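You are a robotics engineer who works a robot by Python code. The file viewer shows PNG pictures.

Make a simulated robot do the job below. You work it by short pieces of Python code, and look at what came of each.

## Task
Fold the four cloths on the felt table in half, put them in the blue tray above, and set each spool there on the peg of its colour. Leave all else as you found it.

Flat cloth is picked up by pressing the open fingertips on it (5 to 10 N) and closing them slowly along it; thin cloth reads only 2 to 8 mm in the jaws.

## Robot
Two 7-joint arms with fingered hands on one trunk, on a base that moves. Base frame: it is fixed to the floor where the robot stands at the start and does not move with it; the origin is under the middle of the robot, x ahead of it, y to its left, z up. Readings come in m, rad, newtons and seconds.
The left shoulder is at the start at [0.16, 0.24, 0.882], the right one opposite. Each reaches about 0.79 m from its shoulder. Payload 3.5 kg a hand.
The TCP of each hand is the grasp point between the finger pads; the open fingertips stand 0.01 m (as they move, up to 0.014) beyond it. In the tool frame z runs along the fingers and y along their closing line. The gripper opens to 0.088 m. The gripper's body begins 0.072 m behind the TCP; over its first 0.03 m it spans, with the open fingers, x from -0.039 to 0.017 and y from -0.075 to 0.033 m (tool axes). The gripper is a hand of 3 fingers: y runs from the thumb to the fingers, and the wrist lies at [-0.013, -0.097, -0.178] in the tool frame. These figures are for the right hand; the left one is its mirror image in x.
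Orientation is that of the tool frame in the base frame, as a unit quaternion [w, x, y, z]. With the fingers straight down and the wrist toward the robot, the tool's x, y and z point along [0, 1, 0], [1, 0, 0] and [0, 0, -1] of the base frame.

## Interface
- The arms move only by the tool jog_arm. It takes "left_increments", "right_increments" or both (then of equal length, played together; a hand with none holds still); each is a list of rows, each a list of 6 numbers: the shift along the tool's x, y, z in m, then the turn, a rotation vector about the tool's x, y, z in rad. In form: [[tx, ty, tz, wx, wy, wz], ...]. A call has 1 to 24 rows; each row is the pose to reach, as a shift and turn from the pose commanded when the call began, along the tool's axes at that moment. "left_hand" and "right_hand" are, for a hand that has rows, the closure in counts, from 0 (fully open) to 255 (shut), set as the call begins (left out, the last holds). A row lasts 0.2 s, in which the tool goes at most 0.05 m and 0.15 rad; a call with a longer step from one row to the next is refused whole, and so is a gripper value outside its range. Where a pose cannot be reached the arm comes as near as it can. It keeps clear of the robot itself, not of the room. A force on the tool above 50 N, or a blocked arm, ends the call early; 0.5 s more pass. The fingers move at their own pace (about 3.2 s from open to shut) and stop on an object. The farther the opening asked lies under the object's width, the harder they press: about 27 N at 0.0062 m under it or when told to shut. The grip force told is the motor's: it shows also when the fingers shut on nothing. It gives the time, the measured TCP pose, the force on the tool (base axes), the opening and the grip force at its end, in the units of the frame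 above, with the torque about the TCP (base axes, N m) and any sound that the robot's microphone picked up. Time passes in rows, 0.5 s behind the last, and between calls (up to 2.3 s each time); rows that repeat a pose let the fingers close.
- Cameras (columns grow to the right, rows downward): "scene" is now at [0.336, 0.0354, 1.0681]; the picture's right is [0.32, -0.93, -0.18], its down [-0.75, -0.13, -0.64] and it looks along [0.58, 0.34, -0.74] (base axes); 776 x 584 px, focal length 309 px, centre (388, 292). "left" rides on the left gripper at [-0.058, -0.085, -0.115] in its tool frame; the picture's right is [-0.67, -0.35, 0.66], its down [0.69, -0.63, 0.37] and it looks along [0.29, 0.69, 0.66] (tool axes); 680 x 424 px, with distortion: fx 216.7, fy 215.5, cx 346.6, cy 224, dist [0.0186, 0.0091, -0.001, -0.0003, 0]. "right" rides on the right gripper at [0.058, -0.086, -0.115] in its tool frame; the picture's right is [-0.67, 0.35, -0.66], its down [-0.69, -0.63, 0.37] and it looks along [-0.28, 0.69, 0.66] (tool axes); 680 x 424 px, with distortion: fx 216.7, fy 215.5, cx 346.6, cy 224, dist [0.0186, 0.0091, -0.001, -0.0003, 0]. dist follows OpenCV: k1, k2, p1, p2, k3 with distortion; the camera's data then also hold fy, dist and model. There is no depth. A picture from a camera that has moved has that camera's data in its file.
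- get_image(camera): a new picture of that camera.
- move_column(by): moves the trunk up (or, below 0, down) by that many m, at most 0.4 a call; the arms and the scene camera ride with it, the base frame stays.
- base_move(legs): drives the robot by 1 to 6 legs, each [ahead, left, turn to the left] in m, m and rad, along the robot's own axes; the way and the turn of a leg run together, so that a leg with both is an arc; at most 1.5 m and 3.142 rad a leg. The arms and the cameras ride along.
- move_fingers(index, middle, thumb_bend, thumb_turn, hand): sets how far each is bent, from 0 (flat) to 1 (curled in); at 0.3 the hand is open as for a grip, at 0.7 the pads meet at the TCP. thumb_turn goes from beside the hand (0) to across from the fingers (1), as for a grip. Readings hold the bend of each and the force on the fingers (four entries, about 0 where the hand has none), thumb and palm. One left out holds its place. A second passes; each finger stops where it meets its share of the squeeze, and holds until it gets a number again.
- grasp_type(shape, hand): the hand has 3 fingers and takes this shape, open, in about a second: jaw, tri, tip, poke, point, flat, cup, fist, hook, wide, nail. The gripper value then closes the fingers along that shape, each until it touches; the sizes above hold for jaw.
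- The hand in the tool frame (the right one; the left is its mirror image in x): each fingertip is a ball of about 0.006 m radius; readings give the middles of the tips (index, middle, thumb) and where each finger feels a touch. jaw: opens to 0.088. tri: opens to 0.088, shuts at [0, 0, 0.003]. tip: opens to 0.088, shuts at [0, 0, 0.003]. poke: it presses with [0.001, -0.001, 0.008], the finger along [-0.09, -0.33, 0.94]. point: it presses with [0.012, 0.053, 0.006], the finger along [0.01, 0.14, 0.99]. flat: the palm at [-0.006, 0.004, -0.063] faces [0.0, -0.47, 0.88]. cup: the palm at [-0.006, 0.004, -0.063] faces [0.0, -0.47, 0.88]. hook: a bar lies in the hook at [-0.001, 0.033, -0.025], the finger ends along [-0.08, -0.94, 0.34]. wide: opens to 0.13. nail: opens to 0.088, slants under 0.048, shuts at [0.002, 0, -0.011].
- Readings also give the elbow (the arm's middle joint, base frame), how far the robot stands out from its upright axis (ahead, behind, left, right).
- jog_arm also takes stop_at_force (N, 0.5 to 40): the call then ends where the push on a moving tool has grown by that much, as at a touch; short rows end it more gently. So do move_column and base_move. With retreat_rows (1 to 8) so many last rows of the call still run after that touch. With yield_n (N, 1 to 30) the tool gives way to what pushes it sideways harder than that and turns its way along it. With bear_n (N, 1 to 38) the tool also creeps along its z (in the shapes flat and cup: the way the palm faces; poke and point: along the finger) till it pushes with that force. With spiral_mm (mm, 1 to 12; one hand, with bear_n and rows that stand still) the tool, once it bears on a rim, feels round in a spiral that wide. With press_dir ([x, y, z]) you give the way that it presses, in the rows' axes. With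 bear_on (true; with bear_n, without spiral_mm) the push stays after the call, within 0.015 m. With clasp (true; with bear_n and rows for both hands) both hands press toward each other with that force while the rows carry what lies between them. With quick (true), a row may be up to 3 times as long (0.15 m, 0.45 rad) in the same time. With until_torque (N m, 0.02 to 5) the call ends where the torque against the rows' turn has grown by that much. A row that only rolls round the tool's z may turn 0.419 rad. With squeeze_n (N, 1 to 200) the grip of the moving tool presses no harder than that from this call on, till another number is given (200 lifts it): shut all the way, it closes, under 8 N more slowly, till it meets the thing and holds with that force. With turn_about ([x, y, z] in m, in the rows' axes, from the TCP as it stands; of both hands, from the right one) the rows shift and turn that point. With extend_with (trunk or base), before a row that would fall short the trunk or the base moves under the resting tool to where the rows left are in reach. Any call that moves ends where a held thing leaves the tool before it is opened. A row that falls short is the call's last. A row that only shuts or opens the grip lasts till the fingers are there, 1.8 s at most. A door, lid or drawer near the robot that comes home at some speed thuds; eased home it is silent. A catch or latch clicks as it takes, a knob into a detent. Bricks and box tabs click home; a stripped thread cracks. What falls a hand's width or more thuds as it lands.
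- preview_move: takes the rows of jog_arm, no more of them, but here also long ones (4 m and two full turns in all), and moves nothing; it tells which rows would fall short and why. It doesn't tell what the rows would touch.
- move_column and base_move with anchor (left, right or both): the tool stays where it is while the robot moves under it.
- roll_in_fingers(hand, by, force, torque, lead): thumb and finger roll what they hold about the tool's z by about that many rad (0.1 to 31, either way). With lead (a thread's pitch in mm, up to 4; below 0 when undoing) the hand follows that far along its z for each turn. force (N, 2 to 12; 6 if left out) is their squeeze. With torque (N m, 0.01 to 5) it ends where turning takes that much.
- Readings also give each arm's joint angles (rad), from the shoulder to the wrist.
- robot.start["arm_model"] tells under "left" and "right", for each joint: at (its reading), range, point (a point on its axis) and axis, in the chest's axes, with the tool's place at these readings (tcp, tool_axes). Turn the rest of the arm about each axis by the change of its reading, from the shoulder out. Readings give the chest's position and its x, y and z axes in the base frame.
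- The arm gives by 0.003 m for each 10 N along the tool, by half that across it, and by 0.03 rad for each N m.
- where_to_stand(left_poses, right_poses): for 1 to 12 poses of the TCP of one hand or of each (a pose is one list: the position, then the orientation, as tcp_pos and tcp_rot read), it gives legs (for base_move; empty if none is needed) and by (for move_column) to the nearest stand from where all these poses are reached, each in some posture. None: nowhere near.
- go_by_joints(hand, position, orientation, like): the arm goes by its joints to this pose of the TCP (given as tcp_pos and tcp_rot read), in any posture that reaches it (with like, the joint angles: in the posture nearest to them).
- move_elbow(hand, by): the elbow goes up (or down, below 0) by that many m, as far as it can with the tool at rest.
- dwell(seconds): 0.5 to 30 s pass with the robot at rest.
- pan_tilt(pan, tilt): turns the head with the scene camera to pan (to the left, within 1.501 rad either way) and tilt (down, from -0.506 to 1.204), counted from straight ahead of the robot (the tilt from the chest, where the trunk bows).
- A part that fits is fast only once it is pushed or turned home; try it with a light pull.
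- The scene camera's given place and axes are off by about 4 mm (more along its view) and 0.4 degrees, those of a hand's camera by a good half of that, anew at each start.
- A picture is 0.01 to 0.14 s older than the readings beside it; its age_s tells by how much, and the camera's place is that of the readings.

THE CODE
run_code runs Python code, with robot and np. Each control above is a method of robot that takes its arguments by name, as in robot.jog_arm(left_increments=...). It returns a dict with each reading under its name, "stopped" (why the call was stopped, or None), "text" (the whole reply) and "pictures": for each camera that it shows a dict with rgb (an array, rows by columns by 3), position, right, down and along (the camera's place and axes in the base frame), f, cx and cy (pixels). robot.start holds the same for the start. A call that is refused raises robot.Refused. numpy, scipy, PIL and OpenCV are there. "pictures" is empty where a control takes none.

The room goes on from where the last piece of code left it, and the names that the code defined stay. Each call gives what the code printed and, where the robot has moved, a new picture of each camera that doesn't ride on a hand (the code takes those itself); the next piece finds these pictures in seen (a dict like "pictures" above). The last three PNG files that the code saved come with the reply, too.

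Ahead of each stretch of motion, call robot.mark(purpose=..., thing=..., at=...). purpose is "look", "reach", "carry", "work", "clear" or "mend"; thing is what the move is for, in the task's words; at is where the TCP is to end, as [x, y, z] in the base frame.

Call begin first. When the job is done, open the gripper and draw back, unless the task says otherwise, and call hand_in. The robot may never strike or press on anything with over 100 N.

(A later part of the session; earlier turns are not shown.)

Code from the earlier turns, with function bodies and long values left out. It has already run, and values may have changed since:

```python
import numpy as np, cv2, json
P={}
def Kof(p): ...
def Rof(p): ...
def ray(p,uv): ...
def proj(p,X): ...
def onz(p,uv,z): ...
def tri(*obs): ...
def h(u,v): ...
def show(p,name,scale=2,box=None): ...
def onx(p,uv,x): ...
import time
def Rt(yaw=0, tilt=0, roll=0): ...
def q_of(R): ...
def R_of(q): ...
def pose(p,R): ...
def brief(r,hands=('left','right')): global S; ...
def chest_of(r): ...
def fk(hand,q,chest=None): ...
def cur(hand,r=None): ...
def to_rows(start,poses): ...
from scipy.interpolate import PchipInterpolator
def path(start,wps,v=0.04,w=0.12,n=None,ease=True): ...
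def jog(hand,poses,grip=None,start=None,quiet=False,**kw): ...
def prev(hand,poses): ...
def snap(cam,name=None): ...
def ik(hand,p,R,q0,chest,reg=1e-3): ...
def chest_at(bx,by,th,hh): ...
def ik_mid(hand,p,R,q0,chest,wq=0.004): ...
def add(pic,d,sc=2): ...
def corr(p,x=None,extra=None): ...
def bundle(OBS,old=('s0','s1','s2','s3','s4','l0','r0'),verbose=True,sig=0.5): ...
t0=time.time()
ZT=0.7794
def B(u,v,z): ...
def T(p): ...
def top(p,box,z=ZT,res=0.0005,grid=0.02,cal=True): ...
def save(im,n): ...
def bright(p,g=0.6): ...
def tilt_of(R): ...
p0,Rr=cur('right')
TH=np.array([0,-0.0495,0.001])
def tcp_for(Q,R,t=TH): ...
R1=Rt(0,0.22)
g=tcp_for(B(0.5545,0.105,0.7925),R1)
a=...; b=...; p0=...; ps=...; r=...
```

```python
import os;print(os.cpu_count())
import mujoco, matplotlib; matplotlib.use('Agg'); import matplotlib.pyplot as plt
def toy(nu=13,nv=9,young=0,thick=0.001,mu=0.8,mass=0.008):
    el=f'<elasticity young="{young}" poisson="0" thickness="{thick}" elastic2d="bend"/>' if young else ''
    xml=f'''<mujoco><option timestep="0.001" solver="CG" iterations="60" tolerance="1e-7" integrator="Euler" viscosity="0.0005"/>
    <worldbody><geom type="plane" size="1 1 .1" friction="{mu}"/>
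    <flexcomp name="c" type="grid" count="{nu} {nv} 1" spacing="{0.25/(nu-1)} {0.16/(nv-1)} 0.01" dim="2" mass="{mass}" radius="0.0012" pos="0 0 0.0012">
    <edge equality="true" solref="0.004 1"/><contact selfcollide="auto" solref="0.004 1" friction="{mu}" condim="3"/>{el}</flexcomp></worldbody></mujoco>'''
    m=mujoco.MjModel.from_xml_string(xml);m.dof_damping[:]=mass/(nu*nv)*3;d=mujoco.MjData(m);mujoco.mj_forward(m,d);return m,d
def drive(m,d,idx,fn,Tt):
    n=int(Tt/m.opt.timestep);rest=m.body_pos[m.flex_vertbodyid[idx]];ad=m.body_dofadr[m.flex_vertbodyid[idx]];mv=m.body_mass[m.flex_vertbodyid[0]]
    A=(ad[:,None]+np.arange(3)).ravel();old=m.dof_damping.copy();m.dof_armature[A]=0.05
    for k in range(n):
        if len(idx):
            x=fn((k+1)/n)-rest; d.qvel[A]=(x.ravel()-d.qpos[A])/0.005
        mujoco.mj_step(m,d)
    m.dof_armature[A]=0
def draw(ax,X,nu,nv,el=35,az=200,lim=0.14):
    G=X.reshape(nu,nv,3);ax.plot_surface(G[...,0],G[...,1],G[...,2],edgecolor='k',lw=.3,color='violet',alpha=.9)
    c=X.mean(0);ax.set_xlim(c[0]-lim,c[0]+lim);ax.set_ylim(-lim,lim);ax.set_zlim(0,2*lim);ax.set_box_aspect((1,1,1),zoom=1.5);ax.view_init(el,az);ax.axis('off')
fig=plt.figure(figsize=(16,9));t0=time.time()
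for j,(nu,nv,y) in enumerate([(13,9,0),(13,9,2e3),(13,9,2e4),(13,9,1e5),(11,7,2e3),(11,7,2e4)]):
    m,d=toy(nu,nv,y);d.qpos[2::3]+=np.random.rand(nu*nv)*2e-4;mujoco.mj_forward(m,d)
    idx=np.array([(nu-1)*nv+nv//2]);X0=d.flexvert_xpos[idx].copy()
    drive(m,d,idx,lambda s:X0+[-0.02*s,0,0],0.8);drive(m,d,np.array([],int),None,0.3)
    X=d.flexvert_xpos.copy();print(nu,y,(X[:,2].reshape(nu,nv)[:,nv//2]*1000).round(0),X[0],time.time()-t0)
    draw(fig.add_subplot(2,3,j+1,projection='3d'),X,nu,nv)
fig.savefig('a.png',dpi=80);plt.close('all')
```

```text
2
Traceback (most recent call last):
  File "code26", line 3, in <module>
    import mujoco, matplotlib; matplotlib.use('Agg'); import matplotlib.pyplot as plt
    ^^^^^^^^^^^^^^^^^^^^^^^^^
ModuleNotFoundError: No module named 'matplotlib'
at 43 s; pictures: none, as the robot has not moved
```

```python
def toy(nu=13,nv=9,young=0,thick=0.001,mu=0.8,mass=0.008):
    el=f'<elasticity young="{young}" poisson="0" thickness="{thick}" elastic2d="bend"/>' if young else ''
    xml=f'''<mujoco><option timestep="0.001" solver="CG" iterations="60" tolerance="1e-7" integrator="Euler"/>
    <worldbody><geom type="plane" size="1 1 .1" friction="{mu}"/>
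    <flexcomp name="c" type="grid" count="{nu} {nv} 1" spacing="{0.25/(nu-1)} {0.16/(nv-1)} 0.01" dim="2" mass="{mass}" radius="0.0012" pos="0 0 0.0012">
    <edge equality="true" solref="0.004 1"/><contact selfcollide="auto" solref="0.004 1" friction="{mu}" condim="3"/>{el}</flexcomp></worldbody></mujoco>'''
    m=mujoco.MjModel.from_xml_string(xml);m.dof_damping[:]=mass/(nu*nv)*3;d=mujoco.MjData(m);mujoco.mj_forward(m,d);return m,d
def drive(m,d,idx,fn,Tt):
    n=int(Tt/m.opt.timestep);rest=m.body_pos[m.flex_vertbodyid[idx]];ad=m.body_dofadr[m.flex_vertbodyid[idx]]
    A=(ad[:,None]+np.arange(3)).ravel();m.dof_armature[A]=0.05
    for k in range(n):
        if len(idx):
            x=fn((k+1)/n)-rest; d.qvel[A]=(x.ravel()-d.qpos[A])/0.005
        mujoco.mj_step(m,d)
    m.dof_armature[A]=0; d.qvel[A]=0
def draw(X,nu,nv,el=35,az=-25,sz=300,lim=0.15):
    G=X.reshape(nu,nv,3);c=X.mean(0);e,a=np.radians([el,az])
    al=np.array([np.cos(e)*np.cos(a),np.cos(e)*np.sin(a),-np.sin(e)]);rt=np.array([np.sin(a),-np.cos(a),0]);dn=np.cross(al,rt)
    im=np.full((sz,sz,3),235,'u1');tr=[]
    for i in range(nu-1):
        for j in range(nv-1): tr+=[np.array([G[i,j],G[i+1,j],G[i+1,j+1]]),np.array([G[i,j],G[i+1,j+1],G[i,j+1]])]
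    for t in sorted(tr,key=lambda t:-t.mean(0)@al):
        n=np.cross(t[1]-t[0],t[2]-t[0]);n/=np.linalg.norm(n);sh=0.45+0.55*abs(n@np.array([-.4,.3,.86]))
        col=np.array([220,120,230] if n@al<0 else [120,170,240])*sh
        pts=(np.c_[(t-c)@rt,(t-c)@dn]/lim*sz/2+sz/2).astype('i4');cv2.fillPoly(im,[pts],col.tolist());cv2.polylines(im,[pts],True,(60,60,60),1)
    return im
ims=[];t0=time.time()
for j,(nu,nv,y) in enumerate([(13,9,0),(13,9,2e3),(13,9,2e4),(13,9,1e5),(11,7,2e3),(11,7,2e4)]):
    m,d=toy(nu,nv,y);d.qpos[2::3]+=np.random.rand(nu*nv)*2e-4;mujoco.mj_forward(m,d)
    idx=np.array([(nu-1)*nv+nv//2]);X0=d.flexvert_xpos[idx].copy()
    drive(m,d,idx,lambda s:X0+[-0.02*s,0,0],0.8);drive(m,d,np.array([],int),None,0.3)
    X=d.flexvert_xpos.copy();print(nu,y,(X[:,2].reshape(nu,nv)[:,nv//2]*1000).round(0),X[0],time.time()-t0)
    ims.append(draw(X,nu,nv,sz=400))
save(np.vstack([np.hstack(ims[:3]),np.hstack(ims[3:])]),'a')
```

```text
13 0 [-2.  0.  1.  1.  0.  1. -1. -2.  0. 12. -1.  9. -1.] [-0.1295 -0.0779 -0.0007] 0.73099684715271
13 2000.0 [ 0. -0.  1. -0. -1.  1. -1. -2.  0.  0. 17.  0. -3.] [-0.1268 -0.0795  0.    ] 1.4988458156585693
13 20000.0 [-3. -2. -1.  0.  0.  1. -1. -3. -3.  1. 14. -0. -4.] [-0.1289 -0.0788 -0.0019] 2.1595802307128906
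13 100000.0 [-3. -1. -1.  0. -1.  1. -0. -3. -2. -1. -3. -1. -1.] [-0.1286 -0.0792 -0.0013] 2.851628065109253
11 2000.0 [ 0.  1. -1.  0.  1.  1.  0.  1. -2.  0.  1.] [-0.1276 -0.0793 -0.0006] 3.3184032440185547
11 20000.0 [-1.  1.  1.  0.  1.  1.  1.  1. -2.  0. -1.] [-0.1297 -0.0787 -0.001 ] 3.793224811553955
at 43 s; pictures: a.png
```

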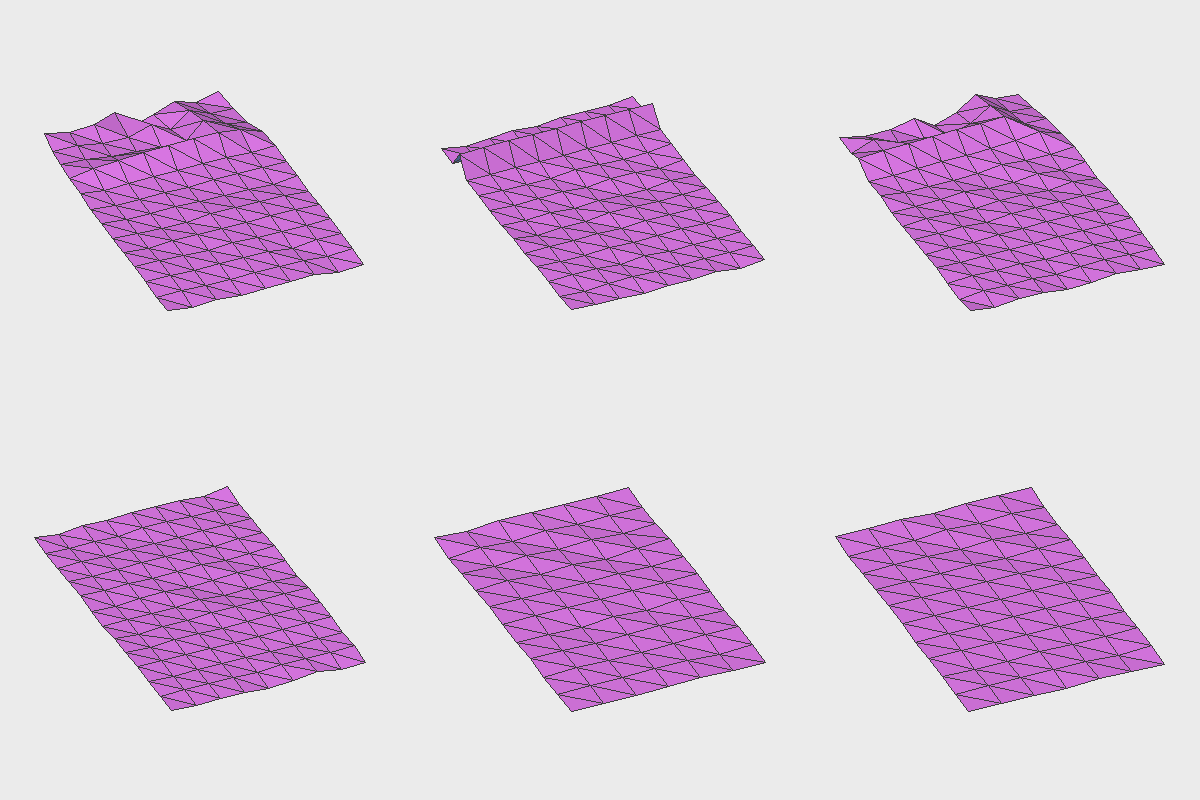

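```python
def interp(pts):
    pts=np.array(pts,float);s=np.linspace(0,1,len(pts));f=PchipInterpolator(s,pts);return f
def hair(c,tilt,L,gap=0.004):
    # three vertices: near leg, apex, far leg; c: the middle of the legs' ends
    z=np.array([-np.sin(tilt),0,np.cos(tilt)]);y=np.array([np.cos(tilt),0,np.sin(tilt)])
    return np.array([c-y*gap/2,c+z*np.sqrt(L*L-gap*gap/4),c+y*gap/2])
def simB(nu,nv,y,tilt=0.6,row=None):
    m,d=toy(nu,nv,y);d.qpos[2::3]+=np.random.rand(nu*nv)*2e-4;mujoco.mj_forward(m,d);L=0.25/(nu-1);out=[]
    k=nu//2 if row is None else row
    idx=np.array([k-1,k,k+1])*nv+nv//2;c0=d.flexvert_xpos[idx[1]].copy()
    drive(m,d,idx,lambda s:hair(c0,0,L,2*L*(1-s)*0.999+0.004*s),1.2);out.append(d.flexvert_xpos.copy())
    if row is None:
        drive(m,d,idx,lambda s:hair(c0+[0,0,0.11*s],0,L),1.5);out.append(d.flexvert_xpos.copy())
        f=interp([[0,0,0.11,0],[-0.025,0,0.075,.3],[-0.06,0,0.04,.7],[-0.095,0,0.012,1]])
    else:
        f=interp([[0,0,0,0],[-0.03,0,0.07,.2],[-0.105,0,0.11,.4]]);drive(m,d,idx,lambda s:hair(c0+f(s)[:3],tilt*f(s)[3],L),1.5);out.append(d.flexvert_xpos.copy())
        f=interp([[-0.105,0,0.11,.4],[-0.17,0,0.07,.7],[-0.205,0,0.015,1]])
    drive(m,d,idx,lambda s:hair(c0+f(s)[:3],tilt*f(s)[3],L),2);out.append(d.flexvert_xpos.copy())
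    drive(m,d,np.array([],int),None,0.7);out.append(d.flexvert_xpos.copy())
    G=out[-1].reshape(nu,nv,3);print(nu,y,row,'mirror err',np.linalg.norm((G-G[::-1])[...,:2],axis=2).mean().round(3),'ext',np.ptp(out[-1],axis=0))
    return np.hstack([draw(X,nu,nv,sz=240) for X in out]+[draw(out[-1],nu,nv,el=89,az=0,sz=240)])
save(np.vstack([simB(13,9,y) for y in(0,2e3,2e4,6e4)]),'a')
save(np.vstack([simB(13,9,y,row=11) for y in(0,2e3,2e4,6e4)]),'b')
```

```text
13 0 None mirror err 0.015 ext [0.12   0.1631 0.0394]
13 2000.0 None mirror err 0.017 ext [0.1177 0.1683 0.0342]
13 20000.0 None mirror err 0.012 ext [0.1257 0.1762 0.0258]
13 60000.0 None mirror err 0.013 ext [0.1221 0.1481 0.0424]
13 0 11 mirror err 0.039 ext [0.1237 0.1652 0.0499]
13 2000.0 11 mirror err 0.04 ext [0.1252 0.1615 0.053 ]
13 20000.0 11 mirror err 0.041 ext [0.119  0.1646 0.0508]
13 60000.0 11 mirror err 0.035 ext [0.1272 0.1626 0.0133]
at 43 s; pictures: a.png, b.png
```

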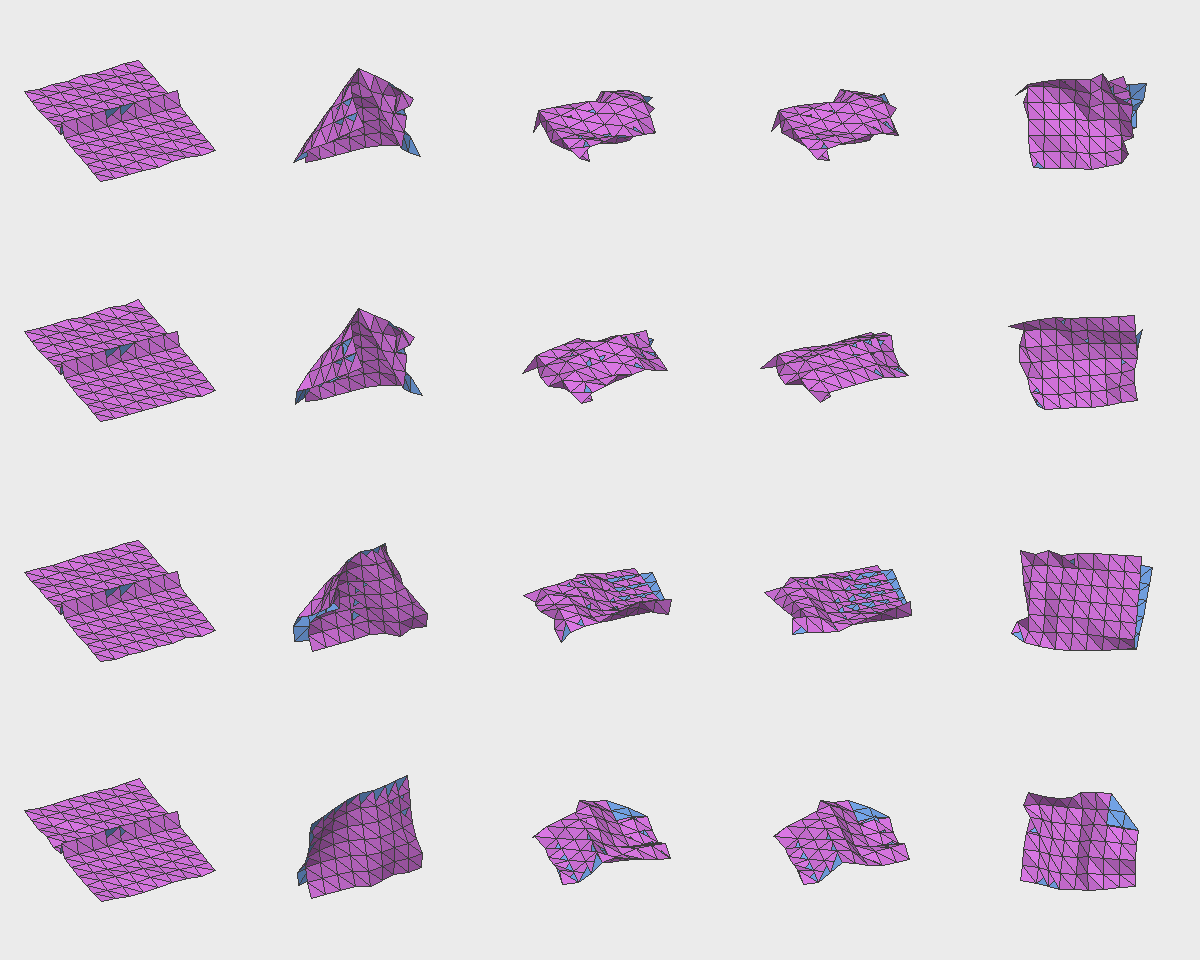

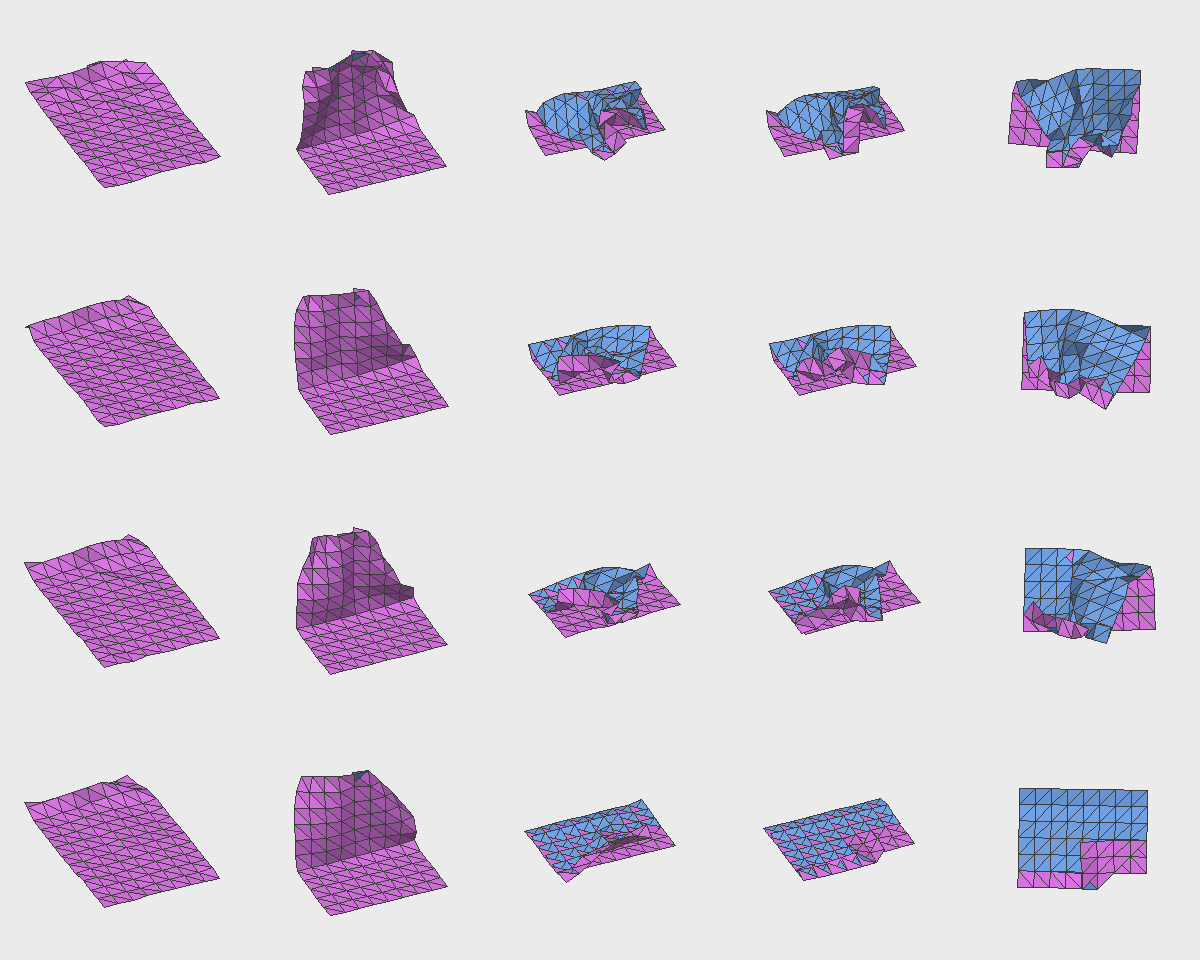

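```python
def views(hand,box,name='a',res=0.0004):
    pr=snap(hand);pz=snap('scene')
    a=top(pr,box,res=res);b=top(pz,box,res=res)
    save(np.clip(255*(np.hstack([a,b])/255.)**0.7,0,255).astype('u1'),name);show(bright(pr),'b',2)
    return pr,pz
def st(hand):
    r=S;print('  bend',r[hand+'_bend'],'T',T(r[hand+'_tcp_pos']),'Fm',r.get(hand+'_mean force'),'tq',r[hand+'_wrist_torque'],'tilt/roll/yaw',np.round(tilt_of(cur(hand)[1]),3))
g=B(0.586,0.106,0.7935);R1=Rt(0,0.015)
robot.mark(purpose="reach",thing="purple cloth",at=list(map(float,B(0.586,0.106,0.790))))
r=jog('right',path(cur('right'),[(B(0.584,0.1055,0.8005),Rt(0,0.14)),(g,R1)],n=5));st('right')
r=jog('right',[(g-[0,0,0.001],R1)]*5,bear_n=6);st('right')
robot.mark(purpose="work",thing="purple cloth",at=S['right_tcp_pos'])
p0,Rr=cur('right')
r=jog('right',[(p0,Rr)]*8,grip=125,bear_n=6);st('right')
views('right',(0.44,0.78,-0.02,0.24));
```

```text
t 44.6 stopped None base [0.0897, 0.433, 0.049] chest [0.0921, 0.4347, 1.1845]
  right pos [0.5785, 0.1353, 0.7906] rot [0.008, 0.686, 0.727, 0.006] F [0.6, 1.7, -1.0] w 0.0825 gf 0.2 elbow [0.261, -0.053, 1.054]
    q [0.436, 1.133, -0.764, 1.854, 0.757, -1.002, 1.243] ff [0.0, 0.1, 0.0, 0.0, 0.0, 0.1] tips [[0.0041, 0.05, 0.0006], [-0.01, 0.0501, 0.0031], [0.0004, -0.0504, 0.0007]]
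  > right joints allow a turn about the tool's z of: [2.618, -0.524]
  bend [0.3, 0.3, 0.35, 0.97] T [0.5846 0.1056 0.7906] Fm None tq [-0.12, -0.15, 0.02] tilt/roll/yaw [ 0.02  -0.003  0.007]
t 45.8 stopped None base [0.0897, 0.433, 0.049] chest [0.0913, 0.4349, 1.1845]
  right pos [0.5805, 0.1361, 0.7886] rot [0.008, 0.69, 0.724, 0.006] F [0.4, 1.5, 5.2] w 0.082 gf 0.1 elbow [0.263, -0.05, 1.051]
    q [0.442, 1.119, -0.764, 1.84, 0.756, -1.011, 1.248] ff [0.0, 0.1, 0.0, 0.0, 0.0, 0.0] tips [[0.0041, 0.05, 0.0006], [-0.0087, 0.0503, 0.0026], [0.0, -0.0509, 0.0014]]
  > right joints allow a turn about the tool's z of: [2.618, -0.524]
  bend [0.3, 0.3, 0.35, 0.97] T [0.5867 0.1063 0.7886] Fm [0.62, 1.78, 4.44] tq [-0.23, 0.04, -0.06] tilt/roll/yaw [ 0.02  -0.003 -0.003]
t 48.6 stopped None base [0.0897, 0.433, 0.049] chest [0.0914, 0.4354, 1.1845]
  right pos [0.5816, 0.1372, 0.7895] rot [0.007, 0.69, 0.724, 0.008] F [2.9, 2.5, 5.7] w 0.0181 gf 1.1 elbow [0.264, -0.05, 1.051]
    q [0.443, 1.119, -0.764, 1.838, 0.761, -1.007, 1.244] ff [0.0, 0.0, 0.0, 0.0, 0.0, 0.0] tips [[0.0052, 0.0059, 0.0025], [-0.0092, 0.0179, 0.0028], [-0.0004, -0.0113, 0.0018]]
  > right joints allow a turn about the tool's z of: [2.618, -0.524]
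  bend [0.71, 0.59, 0.62, 1.0] T [0.5878 0.1074 0.7895] Fm [2.49, 2.04, 5.44] tq [-0.03, -0.19, 0.05] tilt/roll/yaw [ 0.021  0.001 -0.003]
saved r23
saved s24
at 49 s; pictures: scene, a.png, b.png
```

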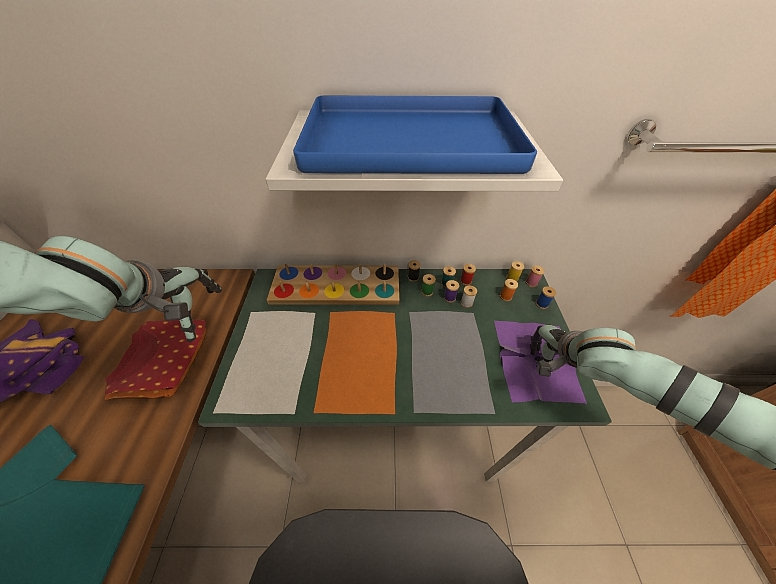

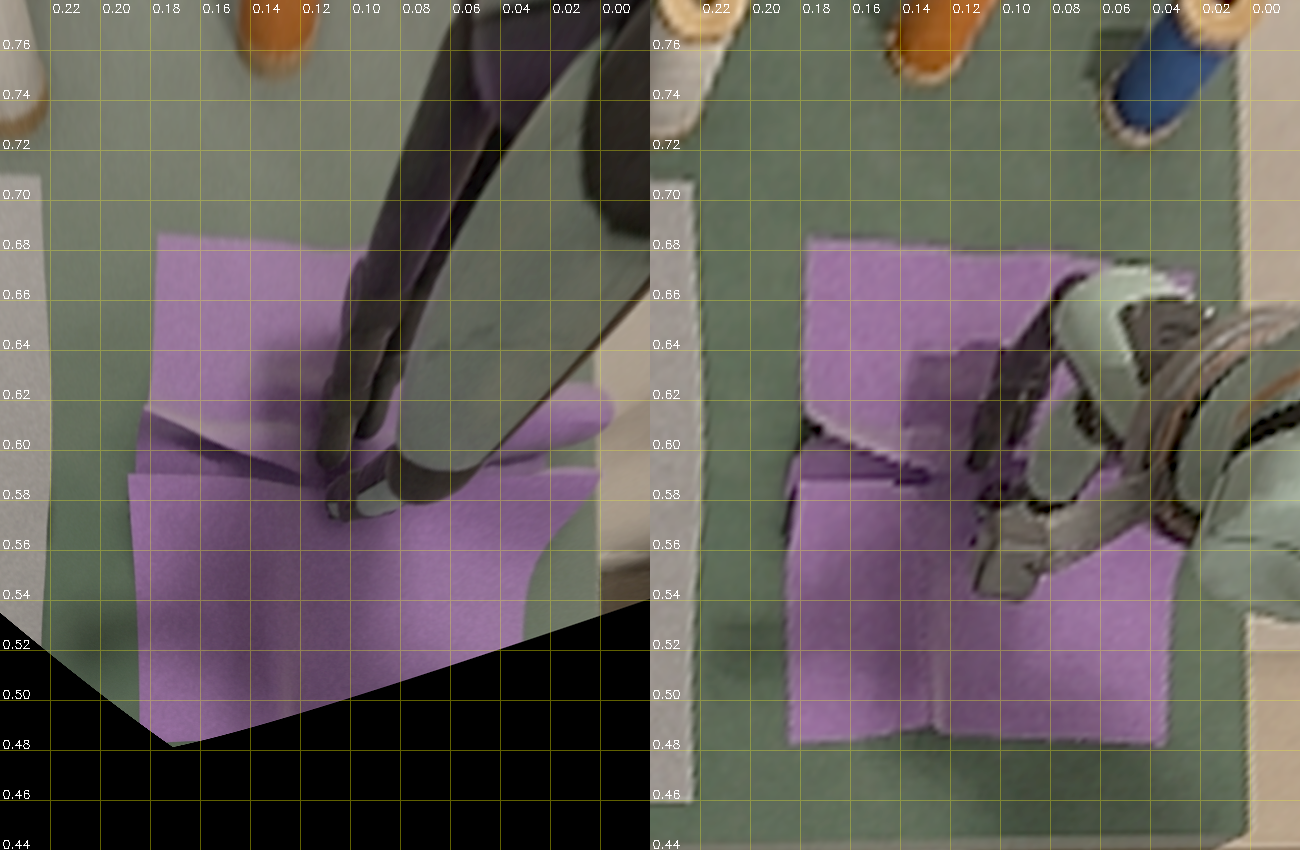

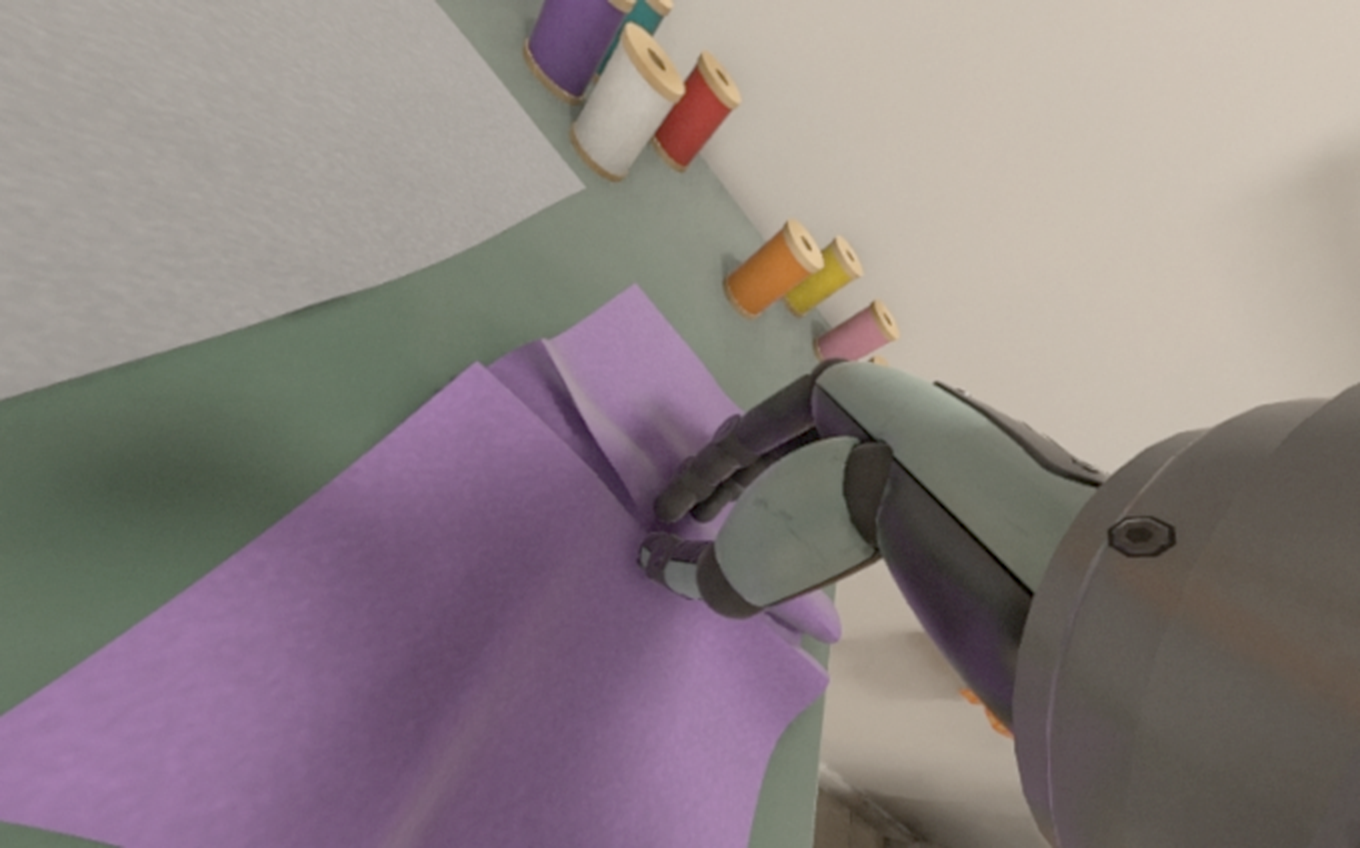

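```python
show(bright(P['r23']),'a',6,(230,150,430,360));show(bright(P['s24']),'b',8,(480,305,610,415))
print(S['text'])
```

```text
time_s: 48.6
left_tcp_pos: [0.5155, 0.771, 0.9792]
left_tcp_rot: [0.0, 0.688, 0.725, -0.001]
left_force: [0.0, -1.3, 0.6]
left_mean force: [0.04, -1.02, 0.35]
left_wrist_torque: [0.3, 0.09, 0.0]
left_gripper_width: 0.0878
left_grip_force: 0.1
left_shape: jaw
left_bend: [0.3, 0.3, 0.3, 0.97]
left_finger forces: [0.0, 0.0, 0.0, 0.0, 0.0, 0.1]
left_fingertips: [[-0.0044, 0.049, 0.0021], [0.0099, 0.0496, 0.0028], [0.0001, -0.0498, 0.0005]]
left_joint angles: [-0.714, 2.391, 0.452, 2.152, 1.08, -0.599, 1.707]
left_elbow: [0.235, 0.895, 1.349]
right_tcp_pos: [0.5816, 0.1372, 0.7895]
right_tcp_rot: [0.007, 0.69, 0.724, 0.008]
right_force: [2.9, 2.5, 5.7]
right_mean force: [2.49, 2.04, 5.44]
right_wrist_torque: [-0.03, -0.19, 0.05]
right_gripper_width: 0.0181
right_grip_force: 1.1
right_shape: jaw
right_bend: [0.71, 0.59, 0.62, 1.0]
right_finger forces: [0.0, 0.0, 0.0, 0.0, 0.0, 0.0]
right_fingertips: [[0.0052, 0.0059, 0.0025], [-0.0092, 0.0179, 0.0028], [-0.0004, -0.0113, 0.0018]]
right_joint angles: [0.443, 1.119, -0.764, 1.838, 0.761, -1.007, 1.244]
right_elbow: [0.264, -0.05, 1.051]
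right joints allow a turn about the tool's z of: [2.618, -0.524]
trunk travel left (down, up): [-0.26, 0.194]
robot x, y, heading: [0.0897, 0.433, 0.049]
stands out: [0.53, 0.24, 0.53, 0.57]
chest position: [0.0914, 0.4354, 1.1845]
chest axes: [[0.9934, 0.0509, -0.1026], [-0.0513, 0.9987, -0.0005], [0.1024, 0.0058, 0.9947]]
head pan, tilt: [0.002, 0.75]
at 49 s; pictures: a.png, b.png
```

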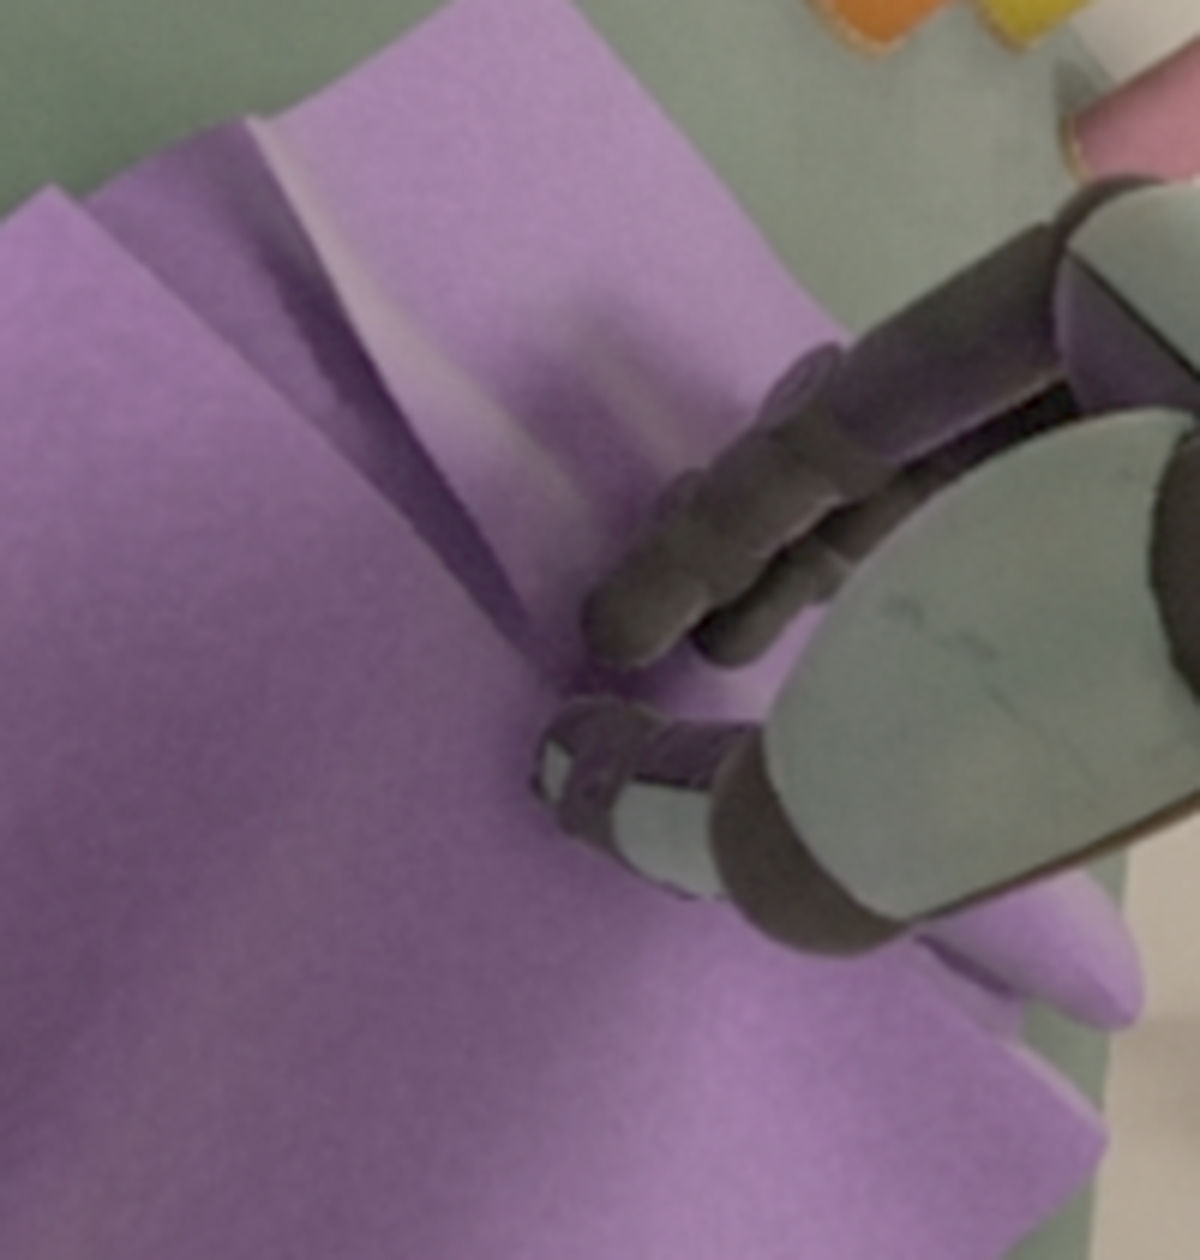

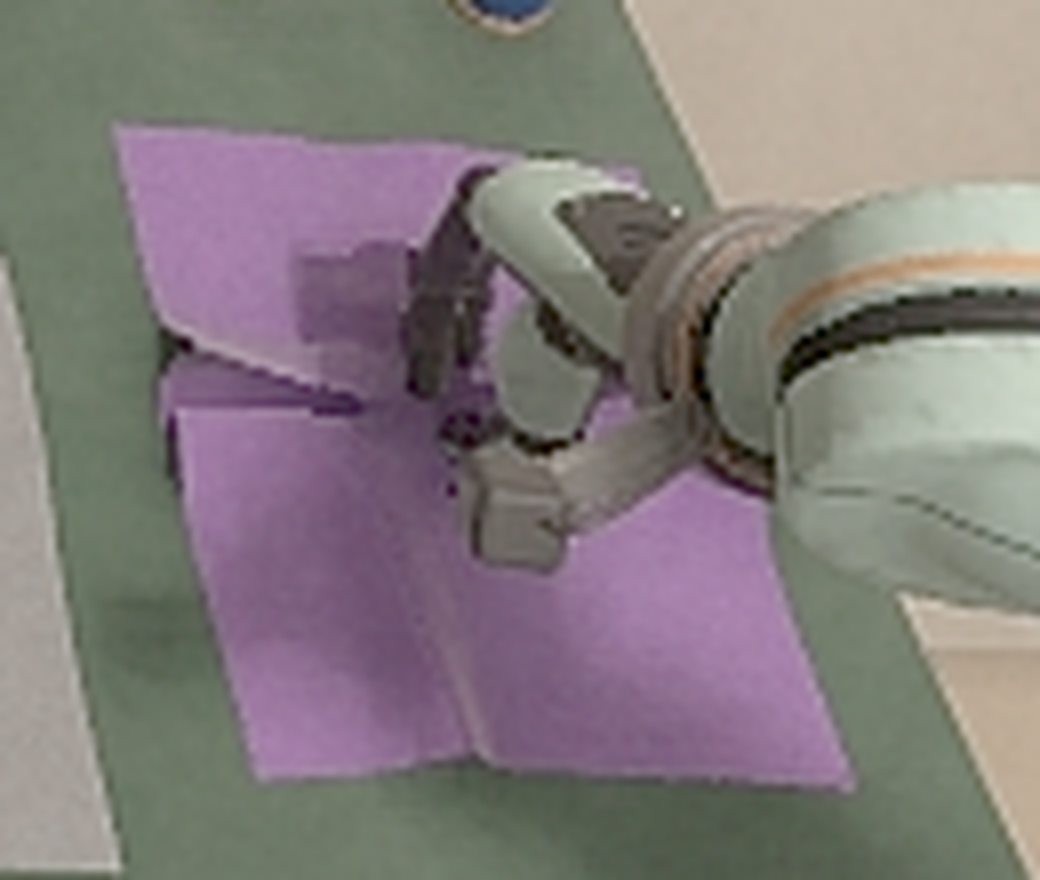

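```python
p0,Rr=cur('right')
robot.mark(purpose="work",thing="purple cloth",at=list(map(float,p0+[0,0,0.025])))
r=jog('right',[(p0,Rr)]*3,grip=255,bear_n=6);st('right')
show(bright(snap('right')),'c',6,(230,150,430,360))
p0,Rr=cur('right')
r=jog('right',path((p0,Rr),[(p0+[0,0,0.025],Rr)],n=5));st('right')
views('right',(0.44,0.78,-0.02,0.24));
```

```text
t 49.9 stopped stopped in row 3 (right hand): the held thing left the tool; the commanded pose is now the measured one base [0.0897, 0.433, 0.049] chest [0.0916, 0.435, 1.1845]
  right pos [0.582, 0.137, 0.7904] rot [0.007, 0.69, 0.724, 0.008] F [1.8, 2.1, 1.1] w 0.002 gf 0.0 elbow [0.264, -0.05, 1.052]
    q [0.445, 1.121, -0.763, 1.841, 0.764, -1.009, 1.246] ff [0.0, 0.0, 0.0, 0.1, 0.0, 0.0] tips [[0.0051, 0.0068, 0.0021], [-0.0083, 0.0071, 0.0035], [-0.0008, -0.0025, 0.0017]]
  > right joints allow a turn about the tool's z of: [2.618, -0.524]
  > stopped in row 3 (right hand): the held thing left the tool; the commanded pose is now the measured one
  bend [0.7, 0.7, 0.71, 1.0] T [0.5882 0.1072 0.7904] Fm [3.33, 1.13, 4.12] tq [-0.04, -0.14, 0.02] tilt/roll/yaw [ 0.021  0.001 -0.003]
saved r25
t 52.0 stopped None base [0.0897, 0.433, 0.049] chest [0.0919, 0.4347, 1.1845]
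  right pos [0.5813, 0.1357, 0.8136] rot [0.006, 0.69, 0.724, 0.008] F [0.3, 1.5, -2.9] w 0.0 gf 3.1 elbow [0.264, -0.057, 1.066]
    q [0.459, 1.168, -0.742, 1.897, 0.827, -1.054, 1.26] ff [0.0, 0.1, 0.1, 0.0, 0.0, 0.1] tips [[0.0058, 0.004, 0.0038], [-0.0103, -0.0001, 0.0024], [-0.0007, 0.0047, -0.0009]]
  > right joints allow a turn about the tool's z of: [2.618, -0.524]
  bend [0.7, 0.72, 0.75, 1.0] T [0.5875 0.1059 0.8136] Fm None tq [0.04, -0.19, -0.08] tilt/roll/yaw [ 0.02   0.002 -0.003]
saved r26
saved s27
at 52 s; pictures: scene, c.png, a.png, b.png
```

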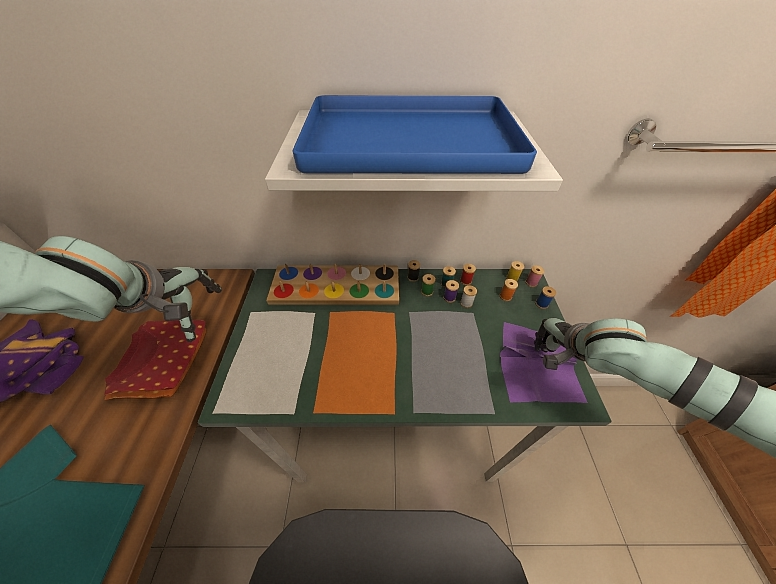

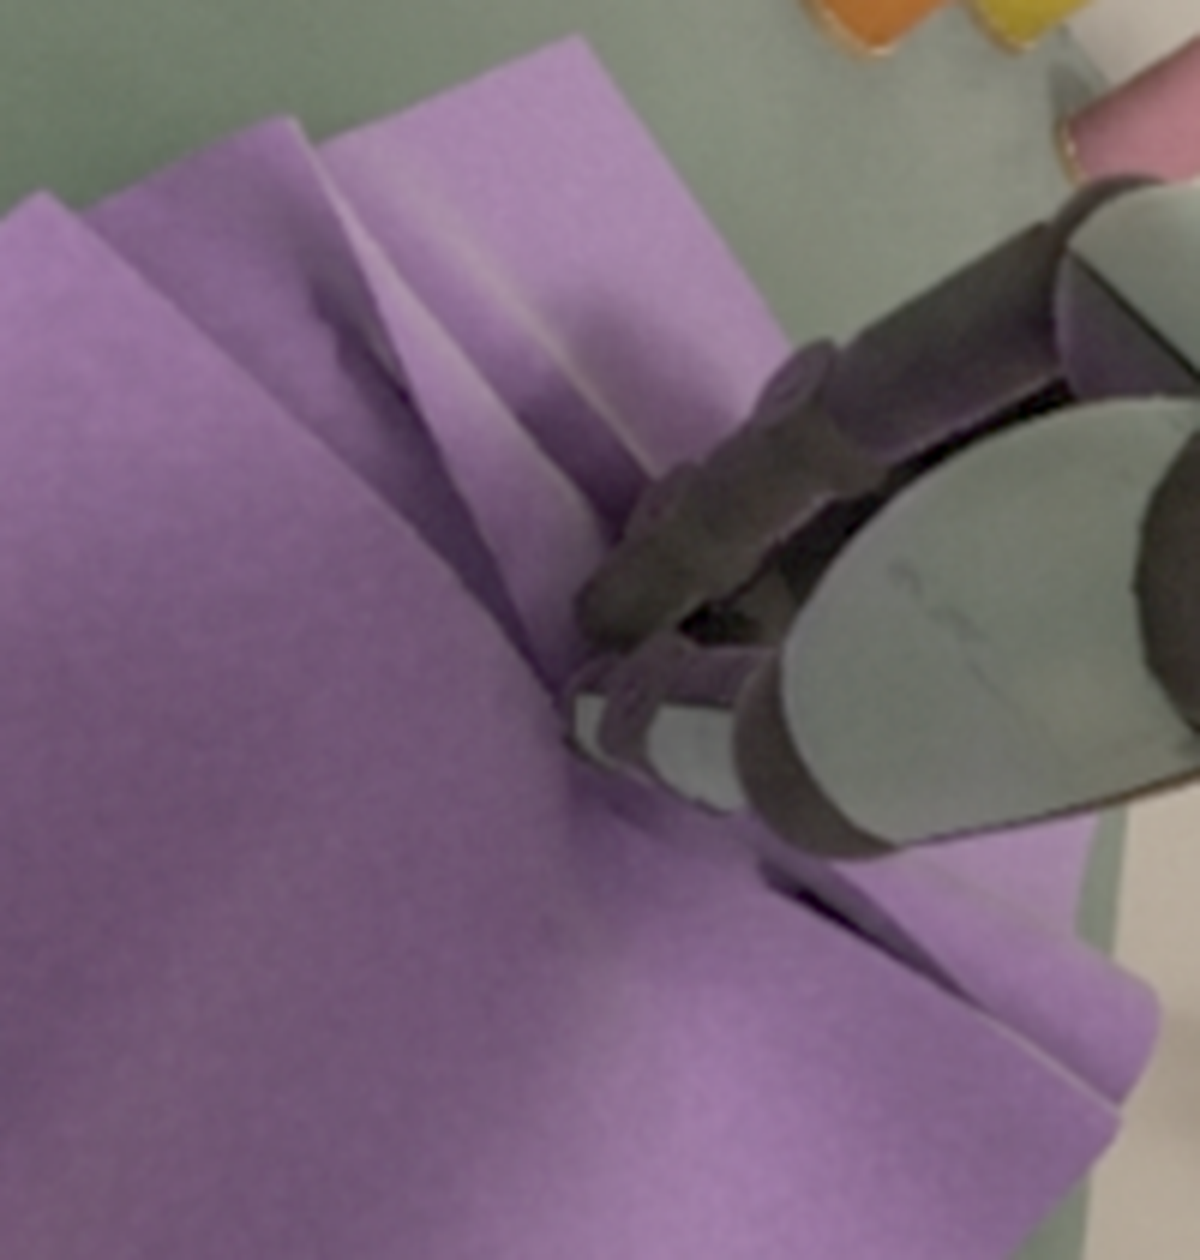

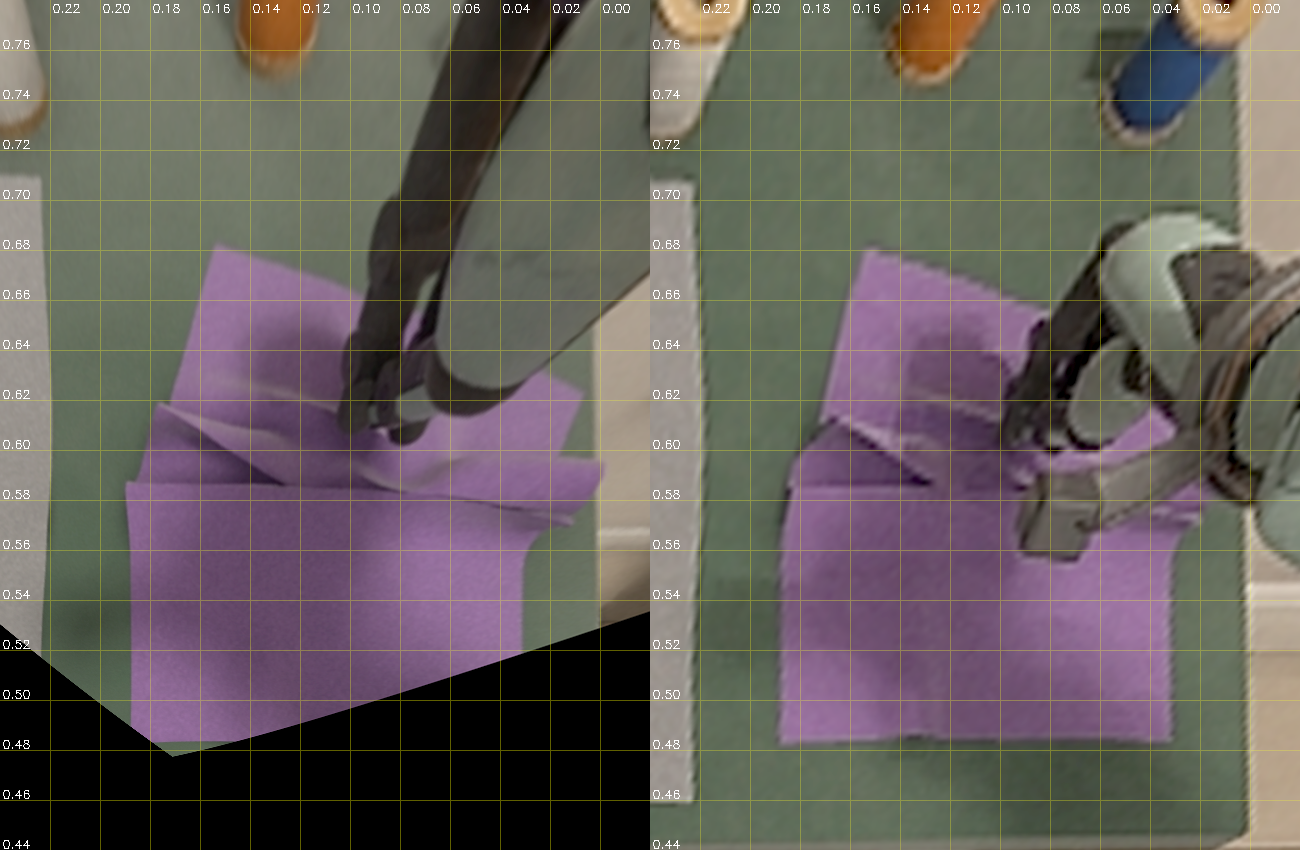

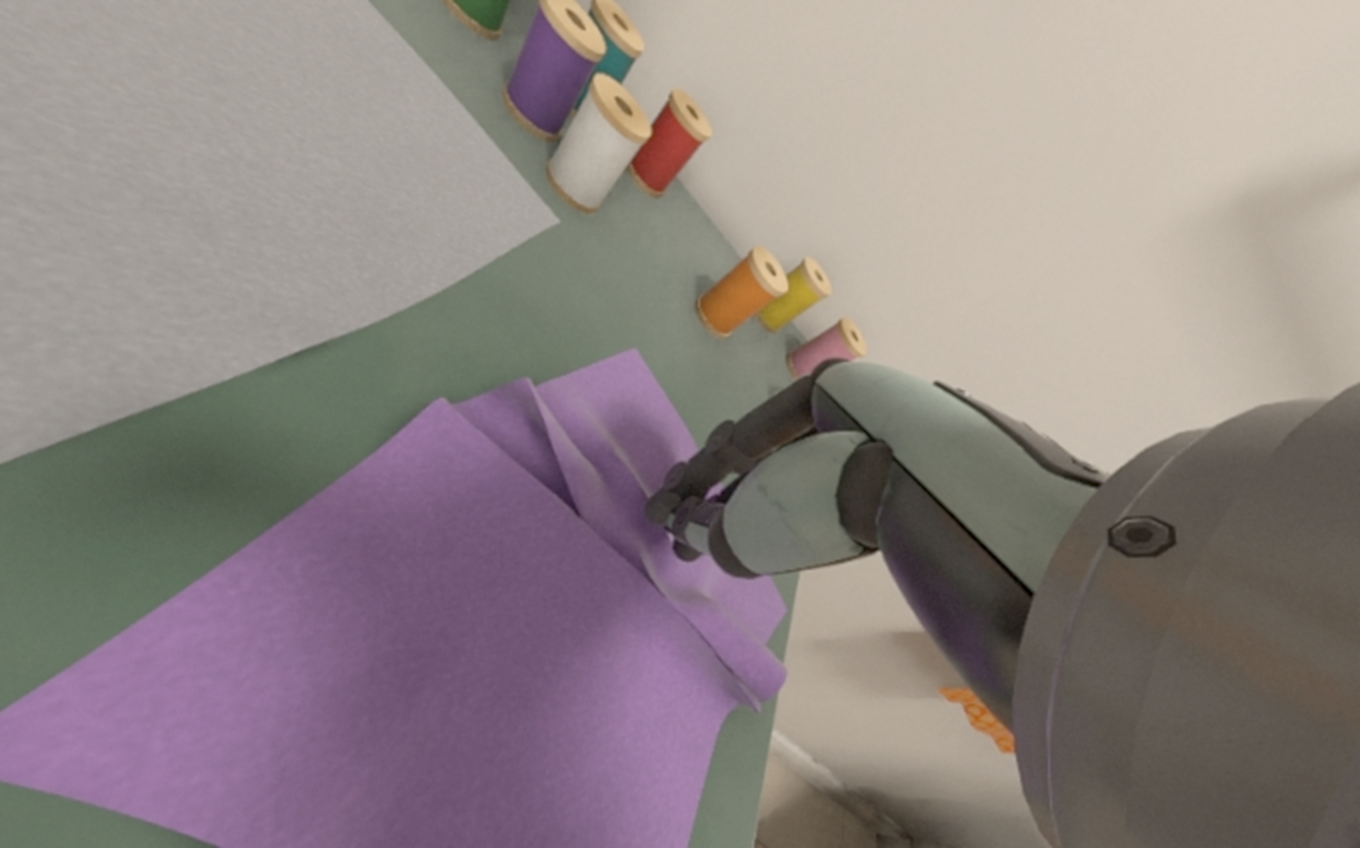

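```python
show(bright(P['s27']),'a',9,(485,310,605,415));show(bright(P['r26']),'b',6,(200,160,410,370))
def z8(u,v): return (480+(u+.5)/8-.5,305+(v+.5)/8-.5)
def z6(u,v): return (230+(u+.5)/6-.5,150+(v+.5)/6-.5)
for n,a,b in(('near crest L',z6(51,184),z8(175,408)),('far crest L',z6(249,116),z8(165,322))):
    X,e=tri((corr(P['r23']),a),(corr(P['s24']),b));print(n,T(X),e)
print(T(onz(corr(P['s24']),[z8(258,780),z8(853,791),z8(115,122),z8(485,760)],ZT)))
```

```text
near crest L [0.58   0.1862 0.7931] [array([-0.3,  0.2]), array([ 0. , -0.1])]
far crest L [0.6094 0.1811 0.7883] [array([ 0.6, -0.2]), array([-0.1,  0.2])]
[[0.4825 0.184  0.7794]
 [0.4815 0.0352 0.7794]
 [0.6856 0.1763 0.7794]
 [0.4884 0.1252 0.7794]]
at 52 s; pictures: a.png, b.png
```

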